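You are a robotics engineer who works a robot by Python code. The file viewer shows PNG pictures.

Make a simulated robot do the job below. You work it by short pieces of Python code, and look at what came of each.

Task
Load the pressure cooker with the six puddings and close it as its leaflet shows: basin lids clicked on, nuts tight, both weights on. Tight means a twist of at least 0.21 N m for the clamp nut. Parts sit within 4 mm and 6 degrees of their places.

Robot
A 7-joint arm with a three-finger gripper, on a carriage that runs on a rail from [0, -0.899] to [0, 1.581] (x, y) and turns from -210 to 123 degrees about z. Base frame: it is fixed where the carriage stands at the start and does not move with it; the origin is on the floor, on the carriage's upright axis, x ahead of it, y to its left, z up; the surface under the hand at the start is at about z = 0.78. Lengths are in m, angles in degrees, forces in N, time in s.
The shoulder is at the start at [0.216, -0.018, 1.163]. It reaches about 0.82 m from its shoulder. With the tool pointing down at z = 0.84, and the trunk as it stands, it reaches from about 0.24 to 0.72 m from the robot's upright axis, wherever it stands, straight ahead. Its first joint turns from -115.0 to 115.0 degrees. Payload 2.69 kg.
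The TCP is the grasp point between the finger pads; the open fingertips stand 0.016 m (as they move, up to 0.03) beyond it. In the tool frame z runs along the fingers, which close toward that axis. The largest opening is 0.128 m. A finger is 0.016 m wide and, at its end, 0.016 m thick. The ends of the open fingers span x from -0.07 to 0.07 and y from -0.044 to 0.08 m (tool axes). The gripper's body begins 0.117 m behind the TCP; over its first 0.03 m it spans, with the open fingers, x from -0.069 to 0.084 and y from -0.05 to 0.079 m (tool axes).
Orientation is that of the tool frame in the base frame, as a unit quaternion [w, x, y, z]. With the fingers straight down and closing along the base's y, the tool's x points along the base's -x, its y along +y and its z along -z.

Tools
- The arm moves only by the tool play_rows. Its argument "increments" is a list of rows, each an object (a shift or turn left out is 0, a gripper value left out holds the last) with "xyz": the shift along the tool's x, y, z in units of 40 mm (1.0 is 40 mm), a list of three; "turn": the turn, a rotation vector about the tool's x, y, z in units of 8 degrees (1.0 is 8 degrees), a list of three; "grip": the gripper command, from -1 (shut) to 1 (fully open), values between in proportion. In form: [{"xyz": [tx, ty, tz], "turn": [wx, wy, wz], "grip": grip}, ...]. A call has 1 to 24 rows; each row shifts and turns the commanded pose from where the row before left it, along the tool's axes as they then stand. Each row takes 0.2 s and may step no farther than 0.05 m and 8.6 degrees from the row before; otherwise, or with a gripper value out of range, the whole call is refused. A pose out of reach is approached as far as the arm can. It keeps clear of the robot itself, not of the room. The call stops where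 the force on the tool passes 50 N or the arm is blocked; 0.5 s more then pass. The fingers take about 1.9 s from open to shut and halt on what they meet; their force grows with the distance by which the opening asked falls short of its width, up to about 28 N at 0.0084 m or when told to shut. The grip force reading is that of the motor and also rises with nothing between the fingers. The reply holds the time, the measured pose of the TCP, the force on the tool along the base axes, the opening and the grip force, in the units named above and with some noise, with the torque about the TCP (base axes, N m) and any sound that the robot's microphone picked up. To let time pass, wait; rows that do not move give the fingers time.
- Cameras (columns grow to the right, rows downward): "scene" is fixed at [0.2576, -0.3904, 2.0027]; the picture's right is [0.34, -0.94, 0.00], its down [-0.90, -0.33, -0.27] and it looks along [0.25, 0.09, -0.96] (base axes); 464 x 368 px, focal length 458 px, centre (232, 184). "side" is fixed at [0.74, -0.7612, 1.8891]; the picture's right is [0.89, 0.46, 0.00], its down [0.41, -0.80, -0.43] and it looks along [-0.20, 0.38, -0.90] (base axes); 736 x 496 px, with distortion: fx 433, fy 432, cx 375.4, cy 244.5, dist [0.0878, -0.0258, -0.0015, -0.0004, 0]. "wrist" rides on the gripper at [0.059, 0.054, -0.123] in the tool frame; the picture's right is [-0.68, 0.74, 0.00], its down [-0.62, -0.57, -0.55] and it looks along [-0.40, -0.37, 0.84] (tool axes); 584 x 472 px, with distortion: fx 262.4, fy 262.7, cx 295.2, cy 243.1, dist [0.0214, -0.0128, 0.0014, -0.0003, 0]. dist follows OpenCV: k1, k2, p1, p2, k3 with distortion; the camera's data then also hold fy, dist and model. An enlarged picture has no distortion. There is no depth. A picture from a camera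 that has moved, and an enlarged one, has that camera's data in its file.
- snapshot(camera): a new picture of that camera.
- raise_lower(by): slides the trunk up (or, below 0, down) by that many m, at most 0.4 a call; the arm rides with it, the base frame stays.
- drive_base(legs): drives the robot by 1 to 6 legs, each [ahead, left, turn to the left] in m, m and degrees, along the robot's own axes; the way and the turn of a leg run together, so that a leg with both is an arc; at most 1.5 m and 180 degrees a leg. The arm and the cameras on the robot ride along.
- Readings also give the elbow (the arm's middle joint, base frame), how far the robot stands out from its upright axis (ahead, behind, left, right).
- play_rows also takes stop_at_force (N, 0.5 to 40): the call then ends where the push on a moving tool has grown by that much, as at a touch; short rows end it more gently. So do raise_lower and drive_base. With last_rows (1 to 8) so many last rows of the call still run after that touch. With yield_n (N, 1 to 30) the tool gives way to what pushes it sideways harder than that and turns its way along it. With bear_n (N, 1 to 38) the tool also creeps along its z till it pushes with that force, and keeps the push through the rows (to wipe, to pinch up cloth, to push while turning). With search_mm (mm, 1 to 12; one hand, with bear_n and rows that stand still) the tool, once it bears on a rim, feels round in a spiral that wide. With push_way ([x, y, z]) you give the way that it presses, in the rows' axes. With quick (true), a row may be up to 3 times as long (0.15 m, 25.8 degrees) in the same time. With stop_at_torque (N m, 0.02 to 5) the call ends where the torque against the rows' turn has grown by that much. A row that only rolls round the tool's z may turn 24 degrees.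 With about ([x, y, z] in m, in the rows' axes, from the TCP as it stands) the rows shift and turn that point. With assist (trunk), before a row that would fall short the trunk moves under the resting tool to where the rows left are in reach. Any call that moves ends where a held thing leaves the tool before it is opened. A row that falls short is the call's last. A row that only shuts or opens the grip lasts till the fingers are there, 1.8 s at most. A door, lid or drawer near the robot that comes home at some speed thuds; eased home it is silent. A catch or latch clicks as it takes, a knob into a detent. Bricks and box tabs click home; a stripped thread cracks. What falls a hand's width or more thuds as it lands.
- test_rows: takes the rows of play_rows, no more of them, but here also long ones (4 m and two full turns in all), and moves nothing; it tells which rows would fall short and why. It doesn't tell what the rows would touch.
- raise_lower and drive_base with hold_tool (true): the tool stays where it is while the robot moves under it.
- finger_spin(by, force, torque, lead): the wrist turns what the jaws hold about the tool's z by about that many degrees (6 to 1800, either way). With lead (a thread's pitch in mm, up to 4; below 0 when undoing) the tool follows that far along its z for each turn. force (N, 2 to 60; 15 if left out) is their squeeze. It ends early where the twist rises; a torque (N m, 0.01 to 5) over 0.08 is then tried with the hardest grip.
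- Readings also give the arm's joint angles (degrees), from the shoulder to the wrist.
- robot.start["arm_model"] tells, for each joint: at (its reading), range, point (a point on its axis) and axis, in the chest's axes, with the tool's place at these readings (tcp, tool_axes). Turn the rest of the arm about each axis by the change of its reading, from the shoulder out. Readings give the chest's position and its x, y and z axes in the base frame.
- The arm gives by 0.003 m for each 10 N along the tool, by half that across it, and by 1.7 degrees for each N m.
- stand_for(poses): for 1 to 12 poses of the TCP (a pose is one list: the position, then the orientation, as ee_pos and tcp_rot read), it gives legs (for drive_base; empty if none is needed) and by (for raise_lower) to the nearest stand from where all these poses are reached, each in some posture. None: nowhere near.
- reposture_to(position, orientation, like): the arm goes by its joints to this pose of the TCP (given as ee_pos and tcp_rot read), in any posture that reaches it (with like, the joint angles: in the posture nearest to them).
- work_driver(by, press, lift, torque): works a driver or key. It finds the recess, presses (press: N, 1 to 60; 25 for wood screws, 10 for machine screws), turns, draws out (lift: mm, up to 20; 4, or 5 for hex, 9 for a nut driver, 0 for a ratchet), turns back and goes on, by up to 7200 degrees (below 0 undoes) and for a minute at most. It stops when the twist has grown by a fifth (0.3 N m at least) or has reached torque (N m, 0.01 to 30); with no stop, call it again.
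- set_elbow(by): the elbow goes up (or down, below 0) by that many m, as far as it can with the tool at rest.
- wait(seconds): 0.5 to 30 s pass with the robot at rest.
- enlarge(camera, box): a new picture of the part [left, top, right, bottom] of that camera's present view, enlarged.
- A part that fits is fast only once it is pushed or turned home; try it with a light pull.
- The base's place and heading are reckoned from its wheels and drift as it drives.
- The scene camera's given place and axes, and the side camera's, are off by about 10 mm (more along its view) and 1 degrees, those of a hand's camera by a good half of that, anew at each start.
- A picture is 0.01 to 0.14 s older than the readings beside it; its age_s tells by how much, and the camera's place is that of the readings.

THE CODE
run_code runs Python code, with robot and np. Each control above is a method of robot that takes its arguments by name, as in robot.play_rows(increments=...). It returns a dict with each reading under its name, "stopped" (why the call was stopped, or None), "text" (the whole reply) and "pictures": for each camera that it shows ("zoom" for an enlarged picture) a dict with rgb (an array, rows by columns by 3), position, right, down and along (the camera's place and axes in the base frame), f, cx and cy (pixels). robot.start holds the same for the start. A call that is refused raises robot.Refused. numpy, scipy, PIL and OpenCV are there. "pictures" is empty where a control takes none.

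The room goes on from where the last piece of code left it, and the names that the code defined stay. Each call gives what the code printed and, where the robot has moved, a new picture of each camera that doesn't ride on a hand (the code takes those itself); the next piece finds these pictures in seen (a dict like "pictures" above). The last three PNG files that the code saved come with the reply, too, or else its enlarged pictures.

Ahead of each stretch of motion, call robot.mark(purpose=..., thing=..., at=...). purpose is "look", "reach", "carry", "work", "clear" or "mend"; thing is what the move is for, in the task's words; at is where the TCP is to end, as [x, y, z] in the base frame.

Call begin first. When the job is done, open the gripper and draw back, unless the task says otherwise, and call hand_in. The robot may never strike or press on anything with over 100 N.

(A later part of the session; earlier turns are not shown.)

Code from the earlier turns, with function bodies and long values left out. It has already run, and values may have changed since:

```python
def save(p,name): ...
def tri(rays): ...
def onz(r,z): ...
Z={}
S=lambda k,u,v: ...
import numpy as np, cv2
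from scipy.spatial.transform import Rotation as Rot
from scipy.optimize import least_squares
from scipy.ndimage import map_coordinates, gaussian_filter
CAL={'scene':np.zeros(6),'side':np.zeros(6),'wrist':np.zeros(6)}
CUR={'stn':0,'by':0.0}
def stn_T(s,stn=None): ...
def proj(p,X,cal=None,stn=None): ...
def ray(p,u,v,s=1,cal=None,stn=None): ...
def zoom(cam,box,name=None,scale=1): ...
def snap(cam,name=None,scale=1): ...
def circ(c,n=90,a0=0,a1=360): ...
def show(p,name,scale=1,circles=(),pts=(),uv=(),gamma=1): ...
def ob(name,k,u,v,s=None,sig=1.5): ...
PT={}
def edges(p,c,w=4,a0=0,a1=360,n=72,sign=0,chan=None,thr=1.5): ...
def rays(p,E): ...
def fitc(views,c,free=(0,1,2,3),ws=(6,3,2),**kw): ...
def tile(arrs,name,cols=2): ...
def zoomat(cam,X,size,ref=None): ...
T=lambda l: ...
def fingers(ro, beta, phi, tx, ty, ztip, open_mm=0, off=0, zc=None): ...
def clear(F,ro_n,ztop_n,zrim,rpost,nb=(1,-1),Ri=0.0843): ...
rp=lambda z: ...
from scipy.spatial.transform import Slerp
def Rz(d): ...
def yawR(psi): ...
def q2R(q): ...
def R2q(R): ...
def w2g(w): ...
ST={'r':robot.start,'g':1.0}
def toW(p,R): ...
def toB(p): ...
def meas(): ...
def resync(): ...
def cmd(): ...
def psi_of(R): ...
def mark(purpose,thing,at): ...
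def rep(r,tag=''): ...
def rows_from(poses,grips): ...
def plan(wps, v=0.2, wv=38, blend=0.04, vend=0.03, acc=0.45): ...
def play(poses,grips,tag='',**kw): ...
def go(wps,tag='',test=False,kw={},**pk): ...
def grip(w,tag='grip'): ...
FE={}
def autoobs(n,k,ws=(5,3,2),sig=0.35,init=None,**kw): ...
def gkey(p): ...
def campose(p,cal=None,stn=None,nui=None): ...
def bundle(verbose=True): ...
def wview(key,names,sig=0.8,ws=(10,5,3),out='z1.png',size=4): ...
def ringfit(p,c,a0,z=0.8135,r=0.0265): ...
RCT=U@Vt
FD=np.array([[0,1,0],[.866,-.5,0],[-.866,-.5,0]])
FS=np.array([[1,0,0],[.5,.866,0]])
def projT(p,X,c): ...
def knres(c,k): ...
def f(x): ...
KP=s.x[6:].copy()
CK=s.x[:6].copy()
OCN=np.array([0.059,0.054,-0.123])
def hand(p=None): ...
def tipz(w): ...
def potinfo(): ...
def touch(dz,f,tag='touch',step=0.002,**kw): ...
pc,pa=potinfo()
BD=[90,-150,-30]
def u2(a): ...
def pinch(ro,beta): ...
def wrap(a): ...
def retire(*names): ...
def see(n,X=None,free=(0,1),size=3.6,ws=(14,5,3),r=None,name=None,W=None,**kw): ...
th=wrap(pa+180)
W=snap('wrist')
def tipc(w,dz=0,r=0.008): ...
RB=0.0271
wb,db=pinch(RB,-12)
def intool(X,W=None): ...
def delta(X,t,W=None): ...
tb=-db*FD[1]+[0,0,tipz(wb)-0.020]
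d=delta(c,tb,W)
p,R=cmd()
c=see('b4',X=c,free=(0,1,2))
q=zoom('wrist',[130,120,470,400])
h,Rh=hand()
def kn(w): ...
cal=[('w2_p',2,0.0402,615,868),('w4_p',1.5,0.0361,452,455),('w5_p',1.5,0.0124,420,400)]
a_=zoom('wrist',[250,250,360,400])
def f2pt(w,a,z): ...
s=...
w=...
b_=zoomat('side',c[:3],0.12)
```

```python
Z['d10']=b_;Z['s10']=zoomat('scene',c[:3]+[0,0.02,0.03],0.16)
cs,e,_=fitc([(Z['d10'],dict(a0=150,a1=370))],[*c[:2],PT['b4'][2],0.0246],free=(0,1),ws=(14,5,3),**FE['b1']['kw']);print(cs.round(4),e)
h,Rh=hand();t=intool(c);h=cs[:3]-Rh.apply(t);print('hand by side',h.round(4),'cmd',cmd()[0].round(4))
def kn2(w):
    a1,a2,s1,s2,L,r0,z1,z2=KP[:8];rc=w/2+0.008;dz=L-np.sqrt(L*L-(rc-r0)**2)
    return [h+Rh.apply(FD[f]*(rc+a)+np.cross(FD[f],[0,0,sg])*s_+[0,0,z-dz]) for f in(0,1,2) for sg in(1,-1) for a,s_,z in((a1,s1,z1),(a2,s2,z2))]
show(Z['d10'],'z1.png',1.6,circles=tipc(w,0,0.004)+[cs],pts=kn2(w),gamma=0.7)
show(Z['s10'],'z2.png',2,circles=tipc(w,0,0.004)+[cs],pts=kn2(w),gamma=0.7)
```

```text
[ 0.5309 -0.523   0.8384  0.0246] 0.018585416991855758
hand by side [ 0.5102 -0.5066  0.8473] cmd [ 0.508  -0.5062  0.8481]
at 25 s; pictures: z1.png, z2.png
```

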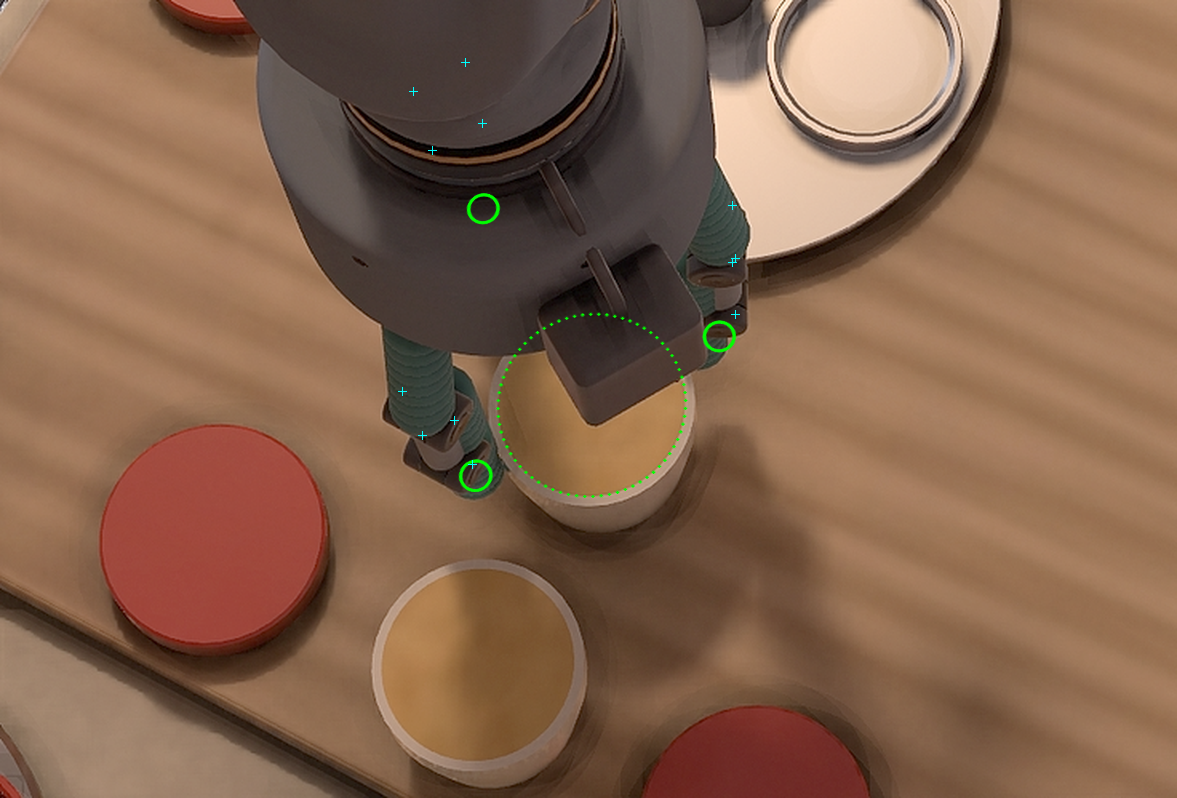

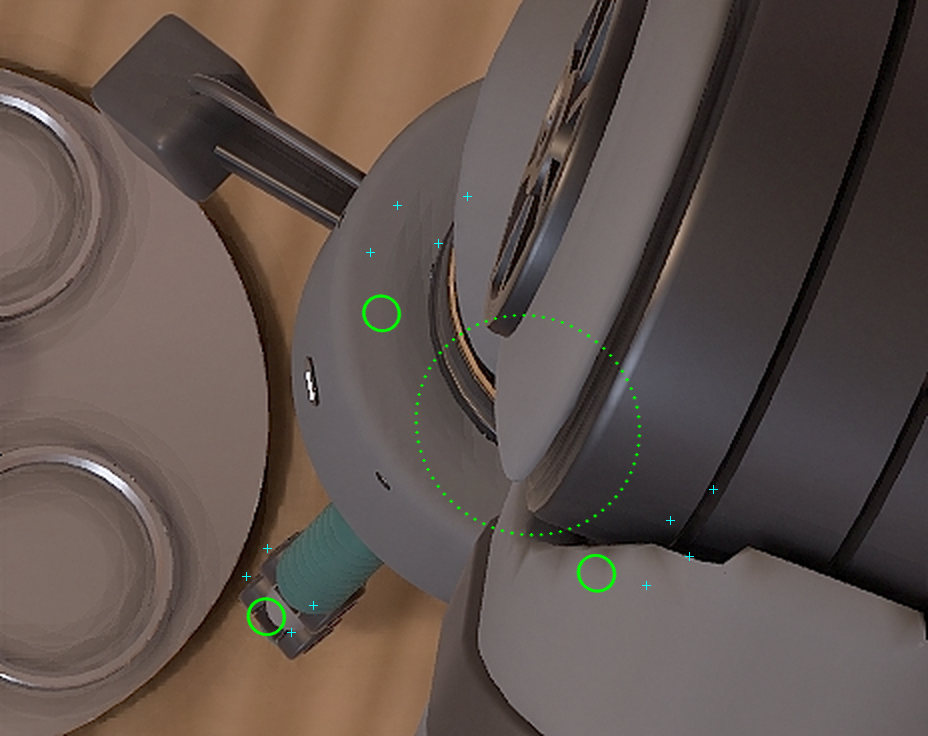

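```python
def crop(p,box,sc,**kw):
    q=dict(p);x0,y0,x1,y1=box;q['rgb']=p['rgb'][y0:y1,x0:x1];q['cx']=p['cx']-x0;q['cy']=p['cy']-y0;return q,show(q,None,sc,**kw)
Z['c1'],a=crop(Z['d10'],(225,195,345,325),5,gamma=0.6,pts=kn2(w));Z['c2'],b=crop(Z['d10'],(390,110,510,240),5,gamma=0.6,pts=kn2(w));Z['c3'],c3=crop(Z['s10'],(100,230,220,350),5,gamma=0.6,pts=kn2(w))
tile([a,b,c3],'z1.png',3)
print(KP.round(4),np.round(Rh.as_matrix(),3))
```

```text
[ 0.0059  0.0069  0.0076  0.0075  0.0703  0.03   -0.0127 -0.0547 -0.0077
 -0.0003  0.0003] [[-0.476  0.88   0.002]
 [ 0.88   0.476 -0.003]
 [-0.004  0.    -1.   ]]
at 25 s; pictures: z1.png
```

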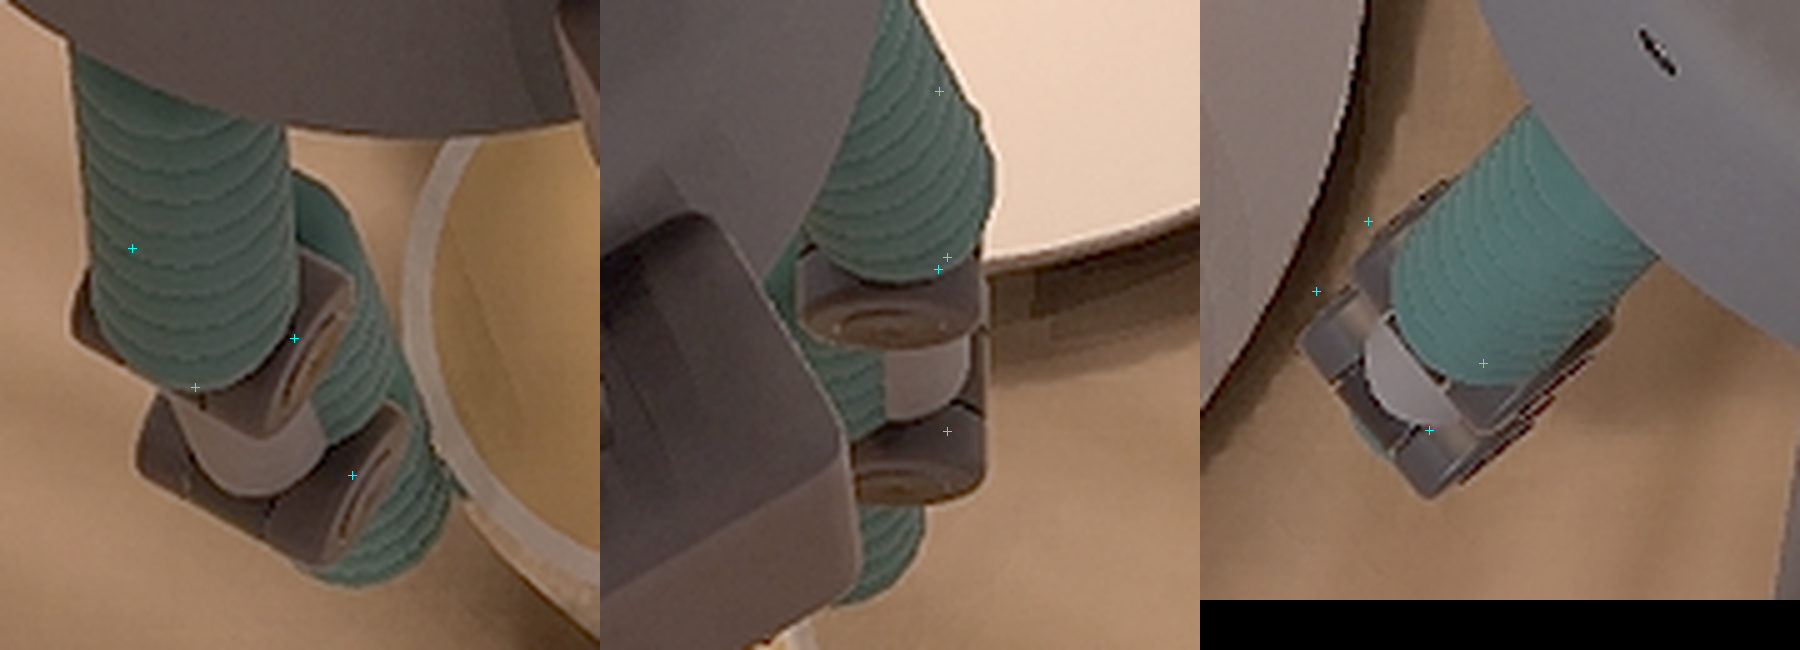

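```python
tt=0.0033;CAL['wrist'][:3]+=RCT.T@np.array([.866,.5,0])*tt;KP[[0,1]]+=0.5*tt;KP[[2,3]]+=0.866*tt
FE.update({'b'+b:dict(r=0.0245,kw=dict(chan=[-0.3,0,1],sign=1)) for b in '123456'});FE.update({'l'+b:dict(r=0.030,kw=dict(chan=[1,-1.3,0],sign=-1)) for b in '123456'})
lib7=r'''
_zoom0=zoom;_snap0=snap
def fixpose(p):
    if p['cam']=='wrist':
        pb,Rb=ST['cmd'];M=Rb.as_matrix()@RCT
        p['given']=p['position'];p['position']=pb+Rb.apply(OCN);p['right'],p['down'],p['along']=M.T;p.pop('_R',None)
    return p
def zoom(cam,box,name=None,scale=1):
    p=fixpose(_zoom0(cam,box))
    if name: show(p,name,scale)
    return p
def snap(cam,name=None,scale=1):
    p=fixpose(_snap0(cam))
    if name: show(p,name,scale)
    return p
def inhand(n,t,name=None,**kw):
    h,Rh=hand();c=see(n,X=h+Rh.apply(t),free=(0,1,2),name=name,**kw);t2=intool(c);print('   in tool',t2.round(4));return t2
'''
open('lib7.py','w').write(lib7);exec(lib7)
t0=inhand('b4',[-0.0216,0.012,0.009])
retire('b4')
ringB=np.array([*pc[:2],0])+0.0492*u2(pa)
mark('carry','pudding basin',[*(ringB+0.025*u2(th))[:2],0.855])
p,R=cmd();go([dict(p=p+[0,0,0.025])],v=0.08)
t1=inhand('b4',t0,'z1.png')
```

```text
see b4 [ 0.5287 -0.5191  0.8393  0.0245] d [-0.1  0.5  0.2] e 0.01 47
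   in tool [-0.0211  0.0121  0.0088]
 t=25.6 p=[ 0.5081 -0.5074  0.8724] psi=-61.7 z=[-0.    -0.004 -1.   ] F=[-0.1, 0.1, -1.2] T=[-0.03, 0.03, -0.02] w=0.0626 gf=5.1 J=[ 16 -16  41 127  -4  14  58]  joints allow a turn about the tool's z of: [120.0, -240.0]
   off [ 0.1 -1.2 -0.7]
 see b4 [ 0.5287 -0.5191  0.8643  0.0245] d [-0. -0.  0.] e 0.01 47
   in tool [-0.0211  0.0121  0.0087]
at 26 s; pictures: scene, side, z1.png
```

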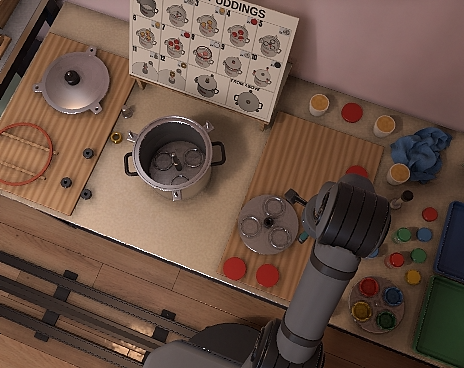

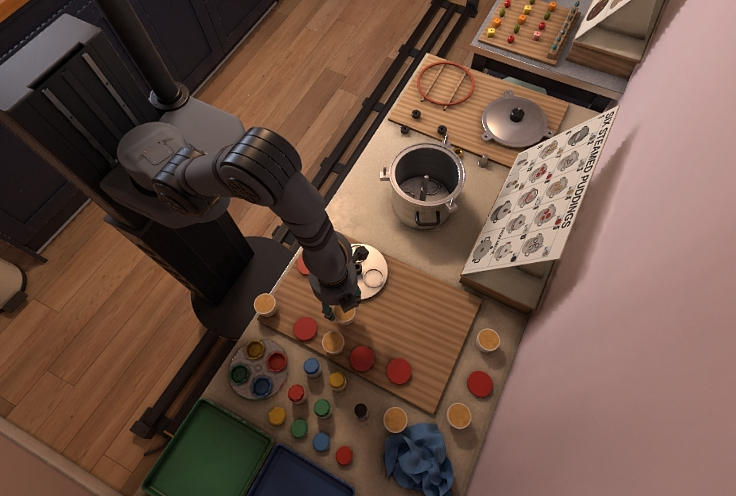

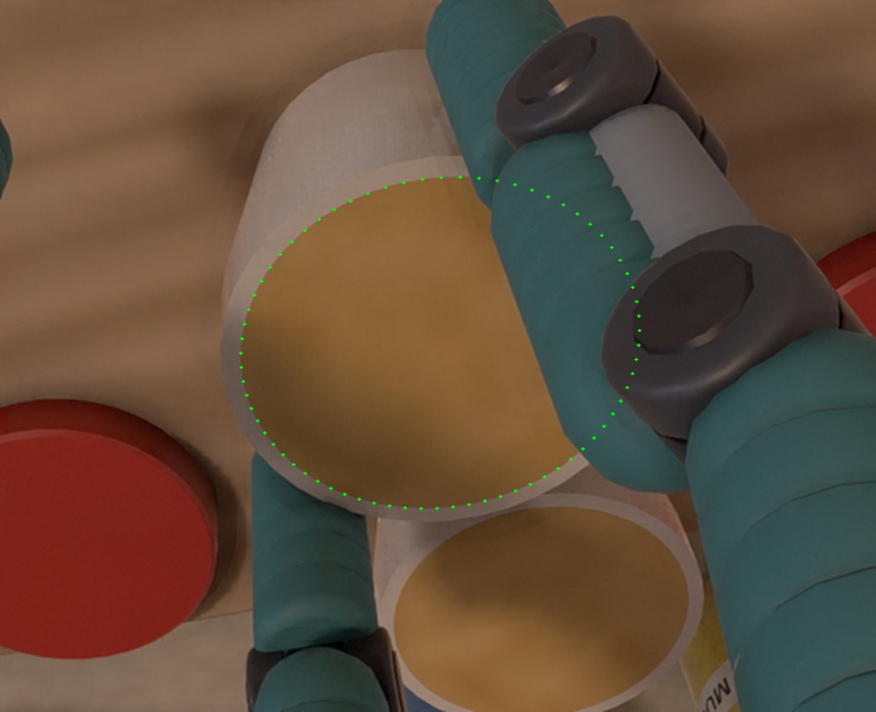

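```python
Z['s11']=zoom('scene',[135,118,213,190]);Z['d11']=zoom('side',[370,130,490,235])
X,e=tri([ray(Z['d11'],527,331,1.5),ray(Z['s11'],*proj(Z['s11'],[*pc[:2],0.92])[0])]);print(X,e)
show(Z['s11'],'z2.png',2,pts=[[*pc[:2],0.92]],circles=[[*(pc+0.0492*u2(pa+k*120))[:2],0.8045,0.0255] for k in range(3)],gamma=0.6)
phi=11;Rt=yawR(wrap(th+phi-BD[1]))
tp=ringB-Rt.apply(t1);tp[2]=0
p,R=cmd()
go([dict(p=[p[0],p[1]+0.05,1.045],b=0.08),dict(p=tp+[0,0,1.045],R=Rt,b=0.03),dict(p=tp+[0,0,0.995])],v=0.22)
Z['w11']=zoom('wrist',[150,40,450,330])
show(Z['w11'],'z1.png',2,pts=[[*pc[:2],0.92]],circles=[[*(pc+0.0492*u2(pa+k*120))[:2],0.8045,0.0255] for k in range(3)]+[[*pc[:2],0.9295,0.086]],gamma=0.6)
t1=inhand('b4',t1)
```

```text
[ 0.55525327 -0.10396709  0.91700621] [np.float64(0.0007641385820722574), np.float64(0.0007641385820723552)]
 t=29.0 p=[ 0.5749 -0.1218  0.9938] psi=-50.5 z=[ 0.001 -0.007 -1.   ] F=[-0.5, 0.7, -1.4] T=[0.01, 0.02, -0.01] w=0.0626 gf=4.9 J=[-20 -18  49  67 -22  76  67]  joints allow a turn about the tool's z of: [110.0, -240.0]
   off [ 0.8 -0.4 -1.2]
 see b4 [ 0.5968 -0.13    0.9862  0.0245] d [-0.  -0.1 -0.1] e 0.02 48
   in tool [-0.0211  0.0121  0.0088]
at 29 s; pictures: scene, side, z2.png, z1.png
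```

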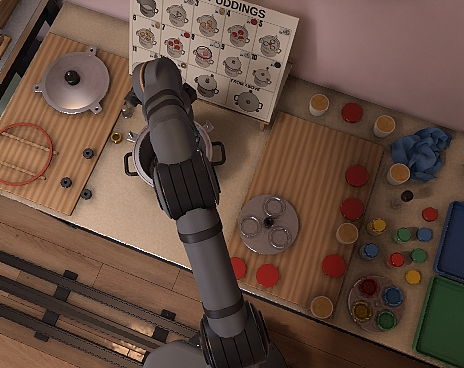

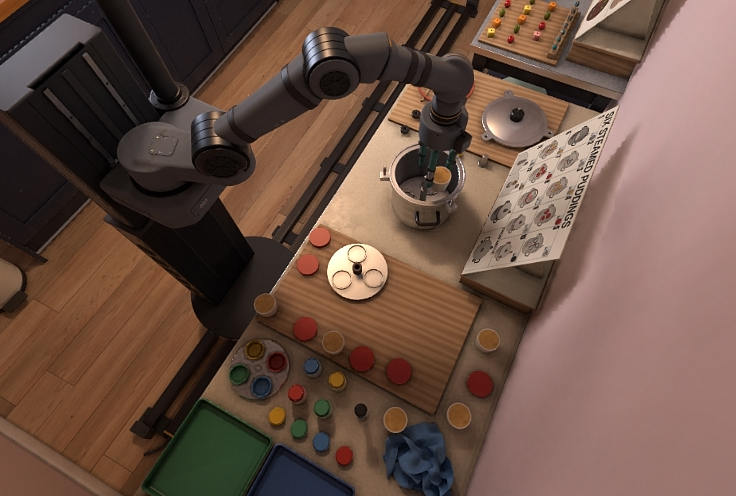

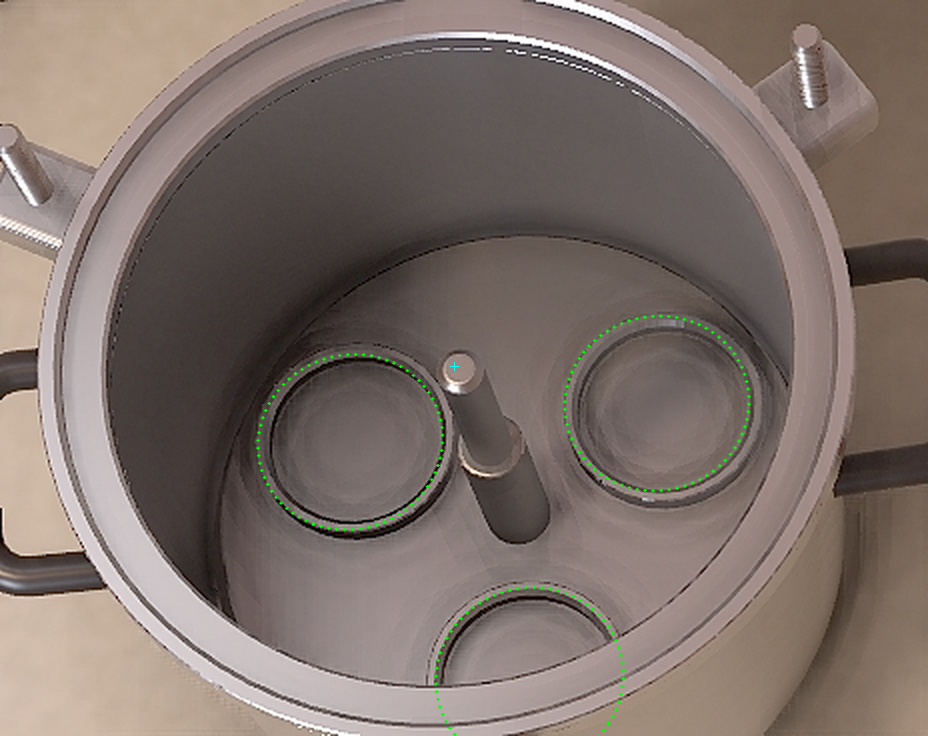

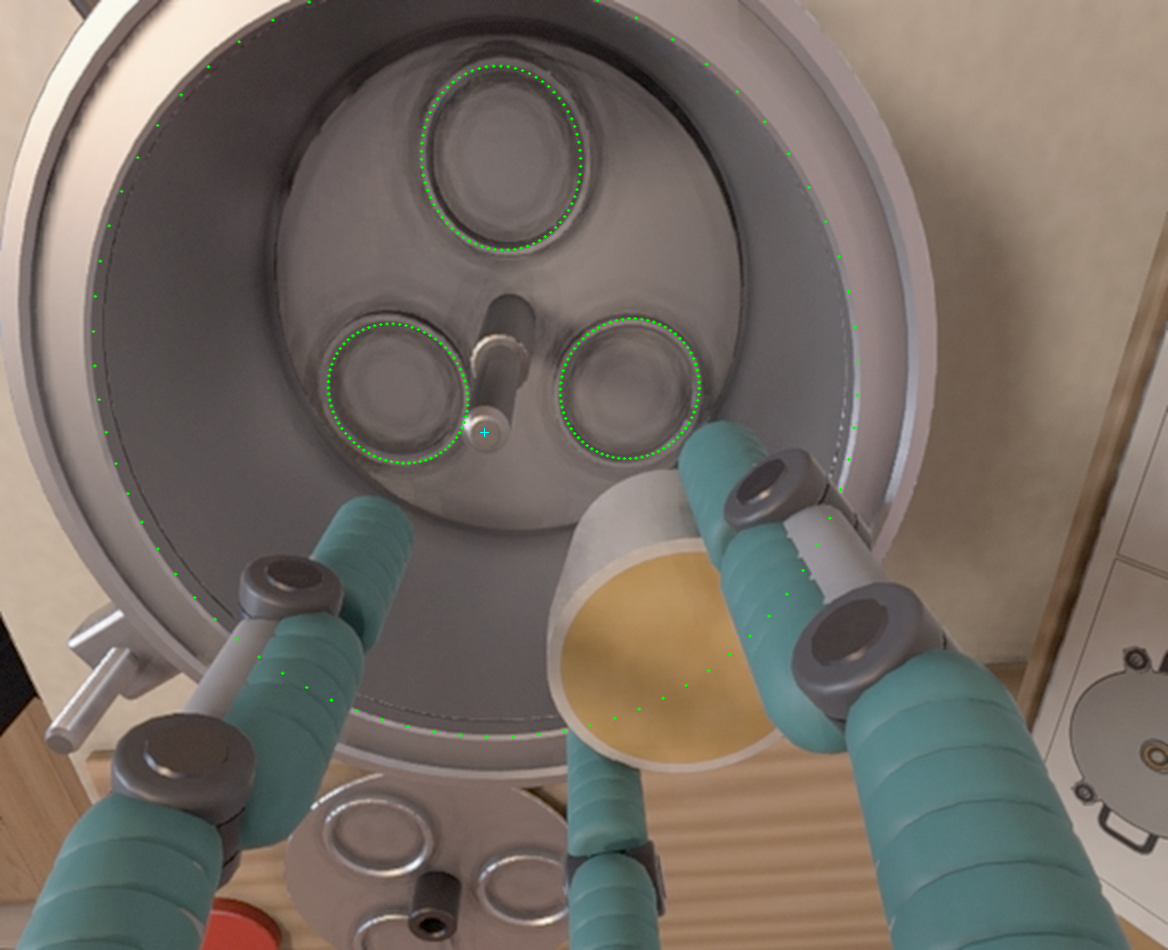

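```python
lib8=r'''
def topdown(p,c,half,res=0.0002,gamma=0.6,circles=(),pts=(),stretch=True):
    n=int(2*half/res);g=(np.arange(n)-n/2+.5)*res;X,Y=np.meshgrid(g,-g)
    q=proj(p,np.c_[c[0]+X.ravel(),c[1]+Y.ravel(),np.full(n*n,c[2])]).astype(np.float32)
    a=cv2.remap(p['rgb'],q[:,0].reshape(n,n),q[:,1].reshape(n,n),cv2.INTER_CUBIC).astype(float)
    if stretch: lo,hi=np.percentile(a,[1,99.5]);a=np.clip((a-lo*0.7)/(hi-lo*0.7),0,1)
    else: a=a/255
    a=(255*a**gamma).astype(np.uint8);T=lambda X:(int(((X[0]-c[0])/res+n/2-.5)*16),int((-(X[1]-c[1])/res+n/2-.5)*16))
    for cc in circles:
        for X in circ(cc,36): cv2.circle(a,T(X),14,(0,255,0),-1,cv2.LINE_AA,4)
    for X in pts: t=T(X);cv2.drawMarker(a,(t[0]//16,t[1]//16),(0,255,255),cv2.MARKER_CROSS,9,1)
    return a
def symfit(p,c,r0,r1,rng=0.004,a0=0,a1=360,chan=(1,1,1)):
    g=gaussian_filter(p['rgb'].astype(float)@np.array(chan,float),0.8)
    rs=np.arange(r0,r1,0.00015);A=np.radians(np.linspace(a0,a1,90,endpoint=False));U=np.c_[np.cos(A),np.sin(A)]
    def sc(d):
        P=(np.array(c[:2])+d)+rs[:,None,None]*U[None];q=proj(p,np.c_[P.reshape(-1,2),np.full(P.shape[0]*P.shape[1],c[2])])
        I=map_coordinates(g,[q[:,1],q[:,0]],order=1,mode='nearest').reshape(len(rs),-1);G=np.abs(np.diff(I,axis=0));G/=G.mean(0)+0.3
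        return np.mean(G.mean(1)**2)
    best=np.zeros(2)
    for step,n in((rng/6,6),(rng/30,4)):
        cand=[best+np.array([i,j])*step for i in range(-n,n+1) for j in range(-n,n+1)];best=max(cand,key=sc)
    return np.array([c[0]+best[0],c[1]+best[1],c[2]])
def rings(p,ctr,ang,z,ks=(0,1,2),out='z1.png',rng=0.004):
    A=[];Rr={}
    for k in ks:
        c0=np.array([*(ctr+0.0492*u2(ang+120*k)[:len(ctr)])[:2],z]);c=symfit(p,c0,0.0225,0.029,rng);Rr[k]=c
        print(' ring',k,c.round(4),((c-c0)[:2]*1000).round(1));A.append(topdown(p,c,0.036,circles=[[*c,0.0255]],pts=[c]))
    if out: tile(A,out,3)
    return Rr
'''
open('lib8.py','w').write(lib8);exec(lib8)
Rr=rings(Z['w11'],pc,pa,0.8045);m=np.mean(list(Rr.values()),0);print(m.round(4),[(np.degrees(np.arctan2(*(Rr[k]-m)[1::-1])).round(1),np.linalg.norm(Rr[k]-m).round(4)) for k in Rr])
print('post top',onz(ray(Z['w11'],485,434,2),0.920).round(4))
Rs_=rings(Z['s11'],pc,pa,0.8045,ks=(0,1),out='z2.png')
```

```text
ring 0 [ 0.5961 -0.1318  0.8045] [-0.8 -1.9]
 ring 1 [ 0.5578 -0.0548  0.8045] [1.5 0.1]
 ring 2 [ 0.5103 -0.1265  0.8045] [-1.3  1.1]
[ 0.5547 -0.1044  0.8045] [(np.float64(-33.6), np.float64(0.0496)), (np.float64(86.4), np.float64(0.0496)), (np.float64(-153.6), np.float64(0.0496))]
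post top [ 0.5551 -0.1047  0.92  ]
 ring 0 [ 0.5966 -0.1321  0.8045] [-0.3 -2.1]
 ring 1 [ 0.558  -0.0558  0.8045] [ 1.6 -0.8]
at 29 s; pictures: z1.png, z2.png
```

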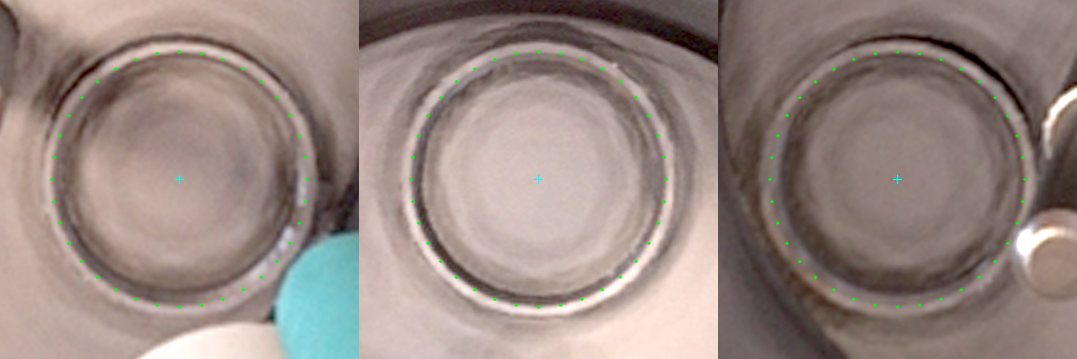

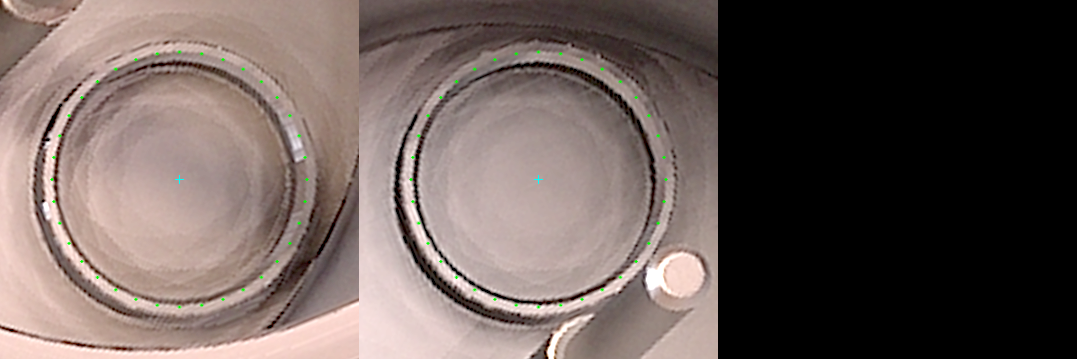

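```python
RK=m.copy();RKA=-33.6;RG={k:Rr[k].copy() for k in Rr}
Rt=yawR(wrap(RKA+180+11-BD[1]))
tp=RG[0]-Rt.apply(t1);tp[2]=0
go([dict(p=tp+[0,0,0.96]+0.001*u2(RKA+180),R=Rt,b=0.01),dict(p=tp+[0,0,0.868])],v=0.11)
Z['w12']=zoom('wrist',[170,60,450,350])
h,Rh=hand();t1=inhand('b4',t1);bb=h+Rh.apply(t1)
Rr=rings(Z['w12'],RK,RKA,0.8045,ks=(1,2),out=None)
show(Z['w12'],'z1.png',2,pts=[[*RK[:2],0.92]],circles=[[*RG[k],0.0255] for k in range(3)]+[[*bb[:2],bb[2]-0.046,0.022]],gamma=0.6)
```

```text
t=30.7 p=[ 0.5751 -0.1238  0.8666] psi=-52.7 z=[ 0.004 -0.004 -1.   ] F=[-0.6, 0.1, -1.8] T=[0.02, 0.02, -0.02] w=0.0626 gf=5.1 J=[-18 -20  62  72 -15  54  77]  joints allow a turn about the tool's z of: [100.0, -250.0]
   off [ 1.5 -1.4 -1.4]
 see b4 [ 0.596  -0.1319  0.8592  0.0245] d [-0. -0. -0.] e 0.01 47
   in tool [-0.0212  0.012   0.0088]
 ring 1 [ 0.5568 -0.0551  0.8045] [-1.1  0.1]
 ring 2 [ 0.5117 -0.1228  0.8045] [1.1 3.5]
at 31 s; pictures: scene, side, z1.png
```

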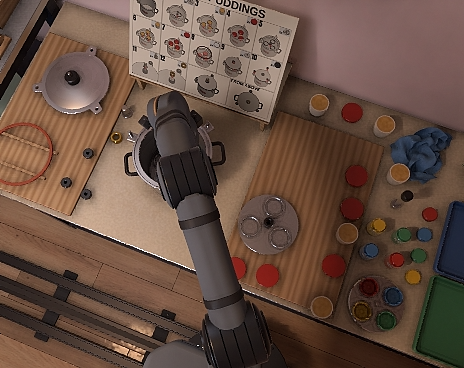

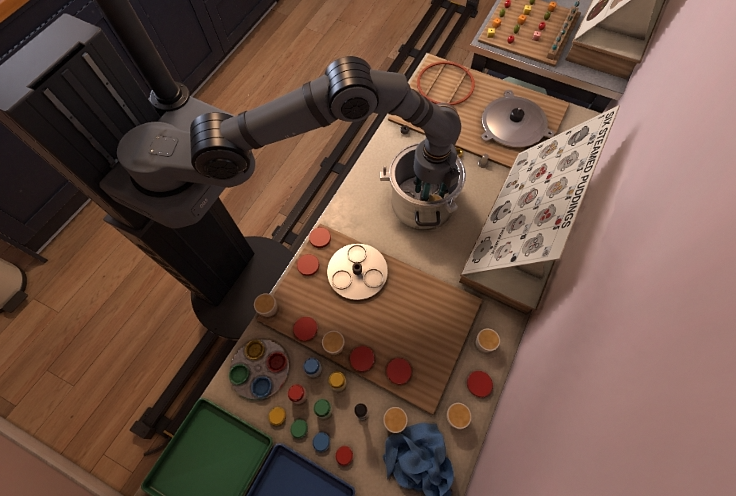

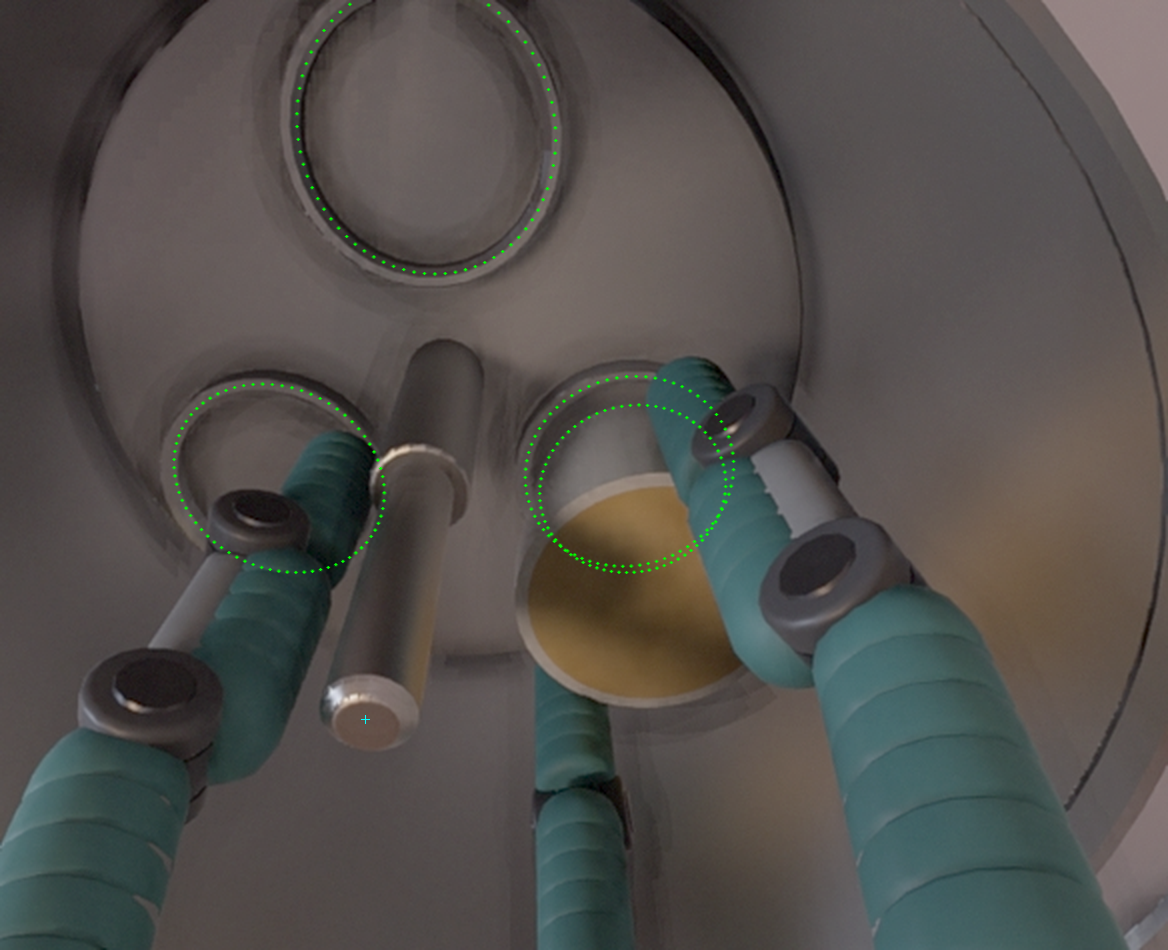

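```python
p,R=cmd();d=np.array([-0.0007,0.0003,0])
def play(poses,grips,tag='',**kw):
    for i in range(0,len(poses),24):
        ps,gs=poses[i:i+24],grips[i:i+24];r=robot.play_rows(increments=rows_from(ps,gs),**kw);z0=ST['r']['ee_pos'][2];c0=ST['cmd'][0][2];ST['r']=r
        for g in gs:
            if g is not None: ST['g']=g
        Rs,ts=stn_T(CUR['stn']);ST['cmd']=(toB(ps[-1][0]),Rot.from_matrix(Rs.T)*ps[-1][1])
        if r['stopped'] or 'bear_n' in kw:
            vert=np.linalg.norm((ps[-1][0]-ps[0][0])[:2])<0.003
            if vert: ST['cmd'][0][2]=r['ee_pos'][2]-(z0-c0)
            else: resync()
        if r['stopped']: break
    rep(r,tag);return r
def rep(r,tag=''):
    ST['r']=r;p,R=meas();z=R.apply([0,0,1])
    extra=[l for l in r['text'].split('\n') if not l.startswith(('t:','ee_pos','tcp_rot','ft_','grip_w','gripper_f','joint','elbow','trunk','robot x','stands out','chest'))]
    print(f"{tag} t={r['t']} p={p.round(4)} cmd={cmd()[0].round(4)} psi={psi_of(R):.1f} z={z.round(3)} F={r['ft_force']} T={r['ft_torque']} w={r['grip_width']} gf={r['gripper_force']} J={np.round(r['joint angles']).astype(int)}",' | '.join(extra))
    return r
n=9;r=play([(p+d+[0,0,-0.002*(i+1)],R) for i in range(n)],[None]*n,'touch',stop_at_force=2.5)
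t2=inhand('b4',t1,'z1.png');print(t2-t1)
```

```text
touch t=32.7 p=[ 0.5737 -0.1222  0.8556] cmd=[ 0.5729 -0.1221  0.857 ] psi=-52.8 z=[ 0.007 -0.004 -1.   ] F=[0.3, -0.1, -0.1] T=[0.01, -0.04, -0.01] w=0.0626 gf=5.1 J=[-18 -20  64  72 -14  52  78] stopped in row 8: the force on the tool changed by as much as was asked; the commanded pose now lies on the row's line, as far along as the tool got
 see b4 [ 0.5954 -0.1317  0.848   0.0245] d [ 0.  -0.2 -0.2] e 0.03 47
   in tool [-0.0213  0.012   0.009 ]
[-1.59530548e-04 -7.34475076e-05  1.50604722e-04]
at 33 s; pictures: scene, side, z1.png
```

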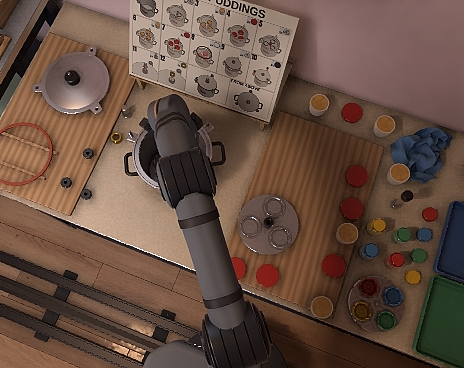

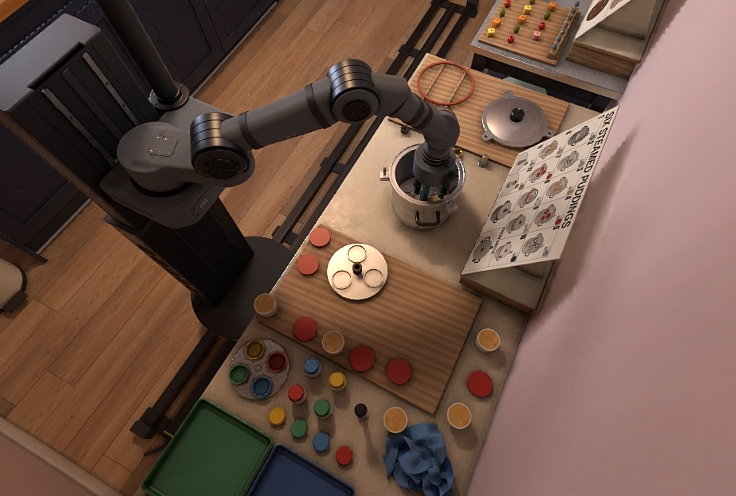

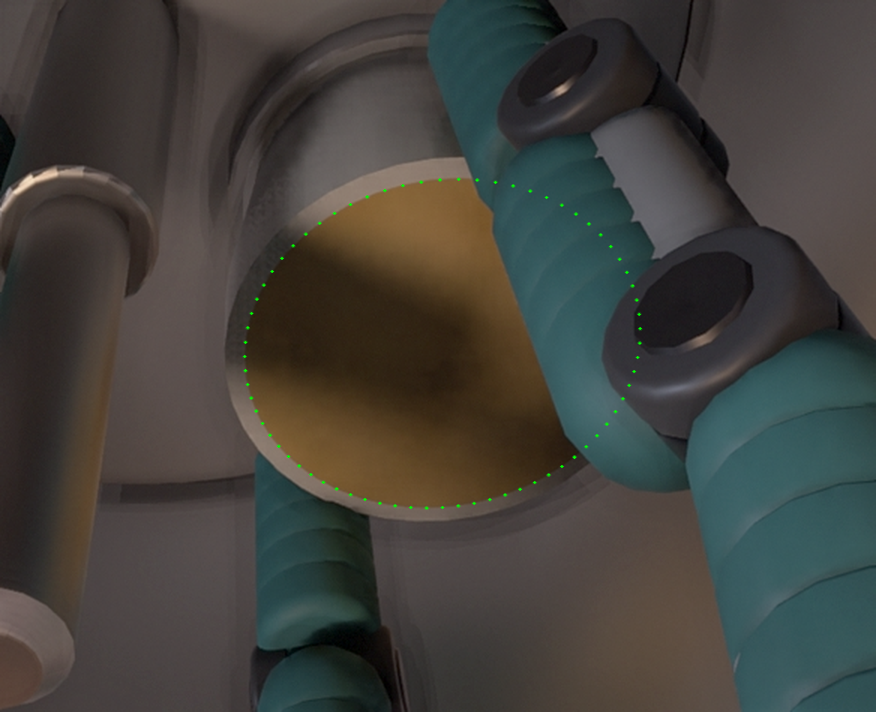

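```python
RB=0.0264
def leave(w,thing,z=0.985):
    p,R=cmd();mark('clear',thing,[*p[:2],z]);grip(w)
    go([dict(p=[*p[:2],z-0.035])],v=0.14,vend=0.12)
def approach(n,k,th,ro,beta,depth,thing,via=(),margin=0.014,hover=0.04,zc=1.02,test=False):
    w,dc=pinch(ro,beta);t=-dc*FD[k]+[0,0,tipz(w)-depth];R=yawR(wrap(th-BD[k]));g=PT[n]-R.apply(t)
    p,_=cmd();u=(g-p)*[1,1,0];L=np.linalg.norm(u);u/=L
    wps=[dict(p=[*p[:2],zc+0.02],b=0.045),dict(p=np.array([*p[:2],zc+0.01])+u*0.17,w=w+margin,b=0.08,R=Slerp([0,1],Rot.concatenate([cmd()[1],R]))(0.5))]+list(via)+[dict(p=g+[0,0,hover+0.035],R=R,b=0.03),dict(p=g+[0,0,hover])]
    if test: return go(wps,v=0.22,test=True)
    mark('reach',thing,g);go(wps,v=0.22)
    return w,t
def descend(n,w,t,margin=0.008,**kw):
    c=see(n,free=(0,1,2),**kw);d=delta(c,t);p,R=cmd()
    go([dict(p=p+d*[1,1,0.4],b=0.005),dict(p=p+d,w=w+margin)],v=0.09)
    t1=inhand(n,t,'z1.png');print('   want',np.round(t,4));return t1
leave(0.068,'pudding basin')
c=see('b4',X=[*RG[0][:2],0.848],free=(0,1,2),name='z2.png')
wb,tb=approach('b5',0,37.4,RB,-12,0.020,'pudding basin')
t1=descend('b5',wb,tb)
```

```text
grip t=33.3 p=[ 0.5737 -0.1221  0.8556] cmd=[ 0.5729 -0.1221  0.857 ] psi=-52.7 z=[-0.001 -0.006 -1.   ] F=[-0.3, 0.5, 0.3] T=[0.01, 0.0, 0.0] w=0.0683 gf=0.2 J=[-19 -19  64  70 -14  53  77] mean force: [0.05, -0.2, -0.13]
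 t=34.6 p=[ 0.573  -0.1253  0.9502] cmd=[ 0.5729 -0.1221  0.95  ] psi=-52.6 z=[ 0.001 -0.003 -1.   ] F=[0.2, -0.6, 0.0] T=[0.01, 0.0, -0.02] w=0.0683 gf=0.1 J=[-19 -19  52  72 -18  66  73] 
 see b4 [ 0.5956 -0.13    0.847   0.0245] d [-0.4  1.8 -1. ] e 0.01 57
 t=38.1 p=[ 0.5611 -0.5809  0.8868] cmd=[ 0.5593 -0.5796  0.8878] psi=-52.9 z=[ 0.002 -0.001 -1.   ] F=[-0.7, -0.2, 0.2] T=[-0.01, 0.0, 0.01] w=0.0752 gf=0.1 J=[ 21 -10  45 110  -8  30  35] 
 see b5 [ 0.5348 -0.593   0.8408  0.0245] d [-3.4  2.8  2.5] e 0.02 71
 t=39.3 p=[ 0.5569 -0.5766  0.8498] cmd=[ 0.5559 -0.5768  0.8503] psi=-52.9 z=[ 0.002 -0.001 -1.   ] F=[0.1, 1.3, 0.1] T=[0.02, 0.0, 0.0] w=0.0693 gf=0.0 J=[ 20 -10  50 110  -6  22  37] 
 see b5 [ 0.5352 -0.5929  0.8406  0.0245] d [ 0.4  0.1 -0.2] e 0.01 72
   in tool [-0.0002 -0.0262  0.0097]
   want [ 0.     -0.0266  0.0094]
at 39 s; pictures: scene, side, z2.png, z1.png
```

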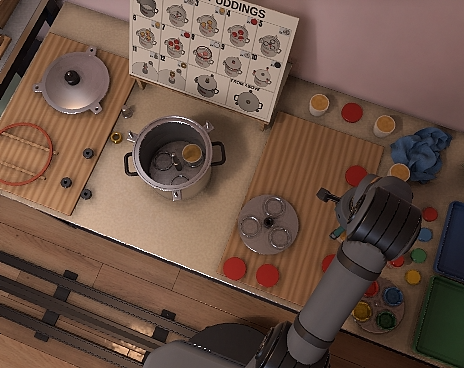

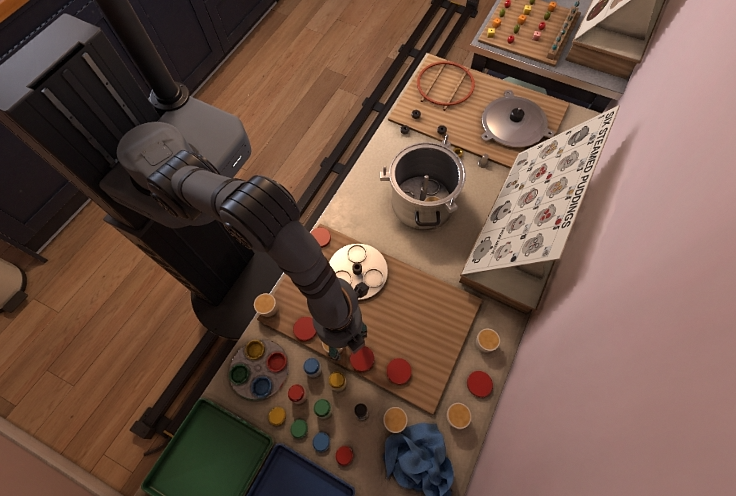

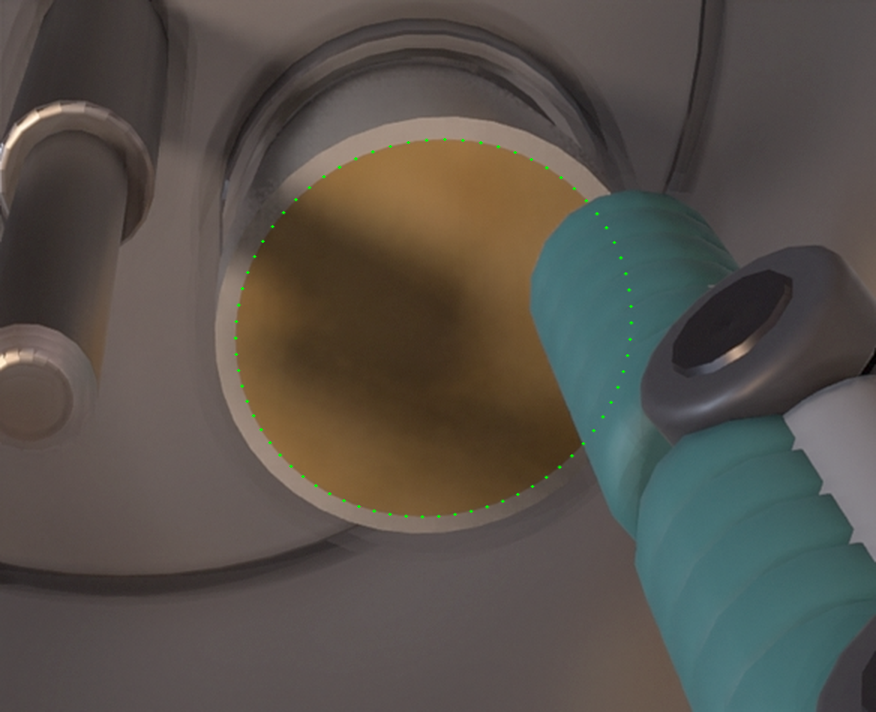

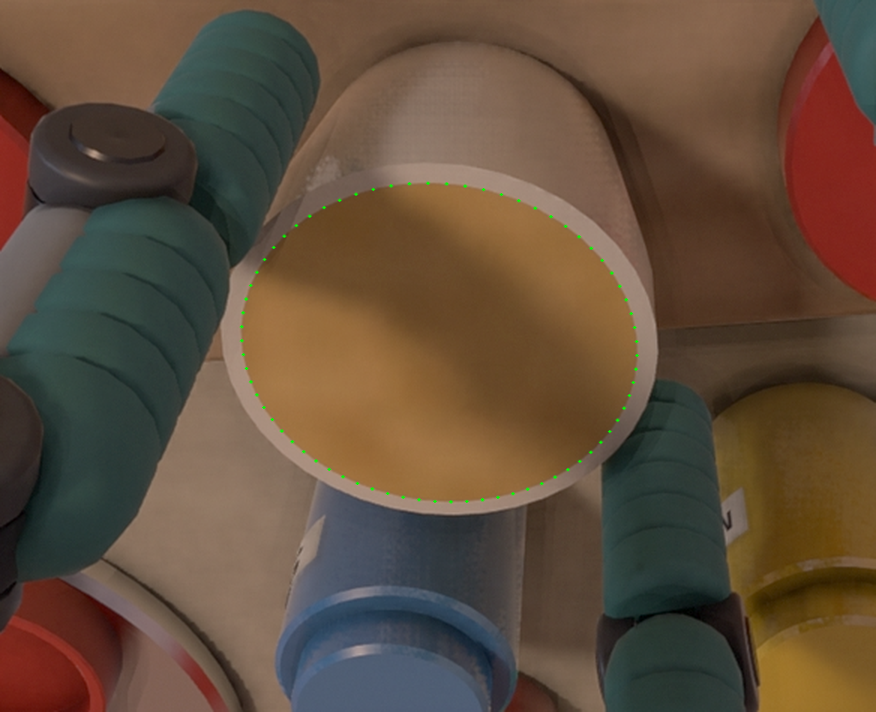

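```python
grip(wb-0.002)
t1=inhand('b5',t1);retire('b5')
def carry_to_pot(t,target,Rt,thing,zend=0.995,zc=1.045,v=0.22):
    tp=np.array(target)-Rt.apply(t);mark('carry',thing,tp);tp[2]=0;p,R=cmd();u=(tp-p)*[1,1,0];u/=np.linalg.norm(u)
    go([dict(p=p+[0,0,0.03],b=0.015,v=0.1),dict(p=np.array([*p[:2],zc])+u*0.06,b=0.08),dict(p=tp+[0,0,zc],R=Rt,b=0.03),dict(p=tp+[0,0,zend])],v=v)
assert ST['r']['gripper_force']>3
Rt=yawR(wrap(RKA-120+180+10-BD[0]))
carry_to_pot(t1,[*RG[2][:2],0.848],Rt,'pudding basin')
t1=inhand('b5',t1)
Z['w13']=zoom('wrist',[150,40,480,350])
Rr=rings(Z['w13'],RK,RKA,0.8065,ks=(1,2),out='z2.png')
c=see('b4',X=[*RG[0][:2],0.848],free=(0,1,2))
show(Z['w13'],'z1.png',2,pts=[[*RK[:2],0.92]],circles=[[*Rr[k],0.026] for k in Rr]+[[*pc[:2],0.9295,0.086]],gamma=0.6)
```

```text
grip t=39.9 p=[ 0.557  -0.5767  0.8499] cmd=[ 0.5559 -0.5768  0.8503] psi=-52.9 z=[ 0.002 -0.001 -1.   ] F=[0.6, -1.1, 0.2] T=[-0.03, 0.0, 0.01] w=0.0612 gf=4.7 J=[ 20 -10  50 110  -6  22  37] mean force: [0.12, 0.01, 0.27]
 see b5 [ 0.5347 -0.5922  0.8405  0.0245] d [-0.5  0.7 -0.1] e 0.01 59
   in tool [ 0.0007 -0.0262  0.0098]
 t=44.1 p=[ 0.5317 -0.1112  0.9955] cmd=[ 0.5318 -0.1115  0.995 ] psi=-53.4 z=[ 0.002 -0.005 -1.   ] F=[-1.0, 0.5, -0.1] T=[0.01, -0.01, -0.03] w=0.0605 gf=4.2 J=[-22 -20  42  80 -19  68  77] 
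 see b5 [ 0.5102 -0.1271  0.9844  0.0245] d [-0.2 -0.6 -0.8] e 0.05 60
   in tool [ 0.0003 -0.0267  0.0106]
 ring 1 [ 0.5584 -0.0558  0.8065] [ 0.5 -0.5]
 ring 2 [ 0.5111 -0.1269  0.8065] [ 0.4 -0.7]
 see b4 [ 0.5956 -0.132   0.8479  0.0245] d [-0.5 -0.1 -0.1] e 0.02 41
at 44 s; pictures: scene, side, z2.png, z1.png
```

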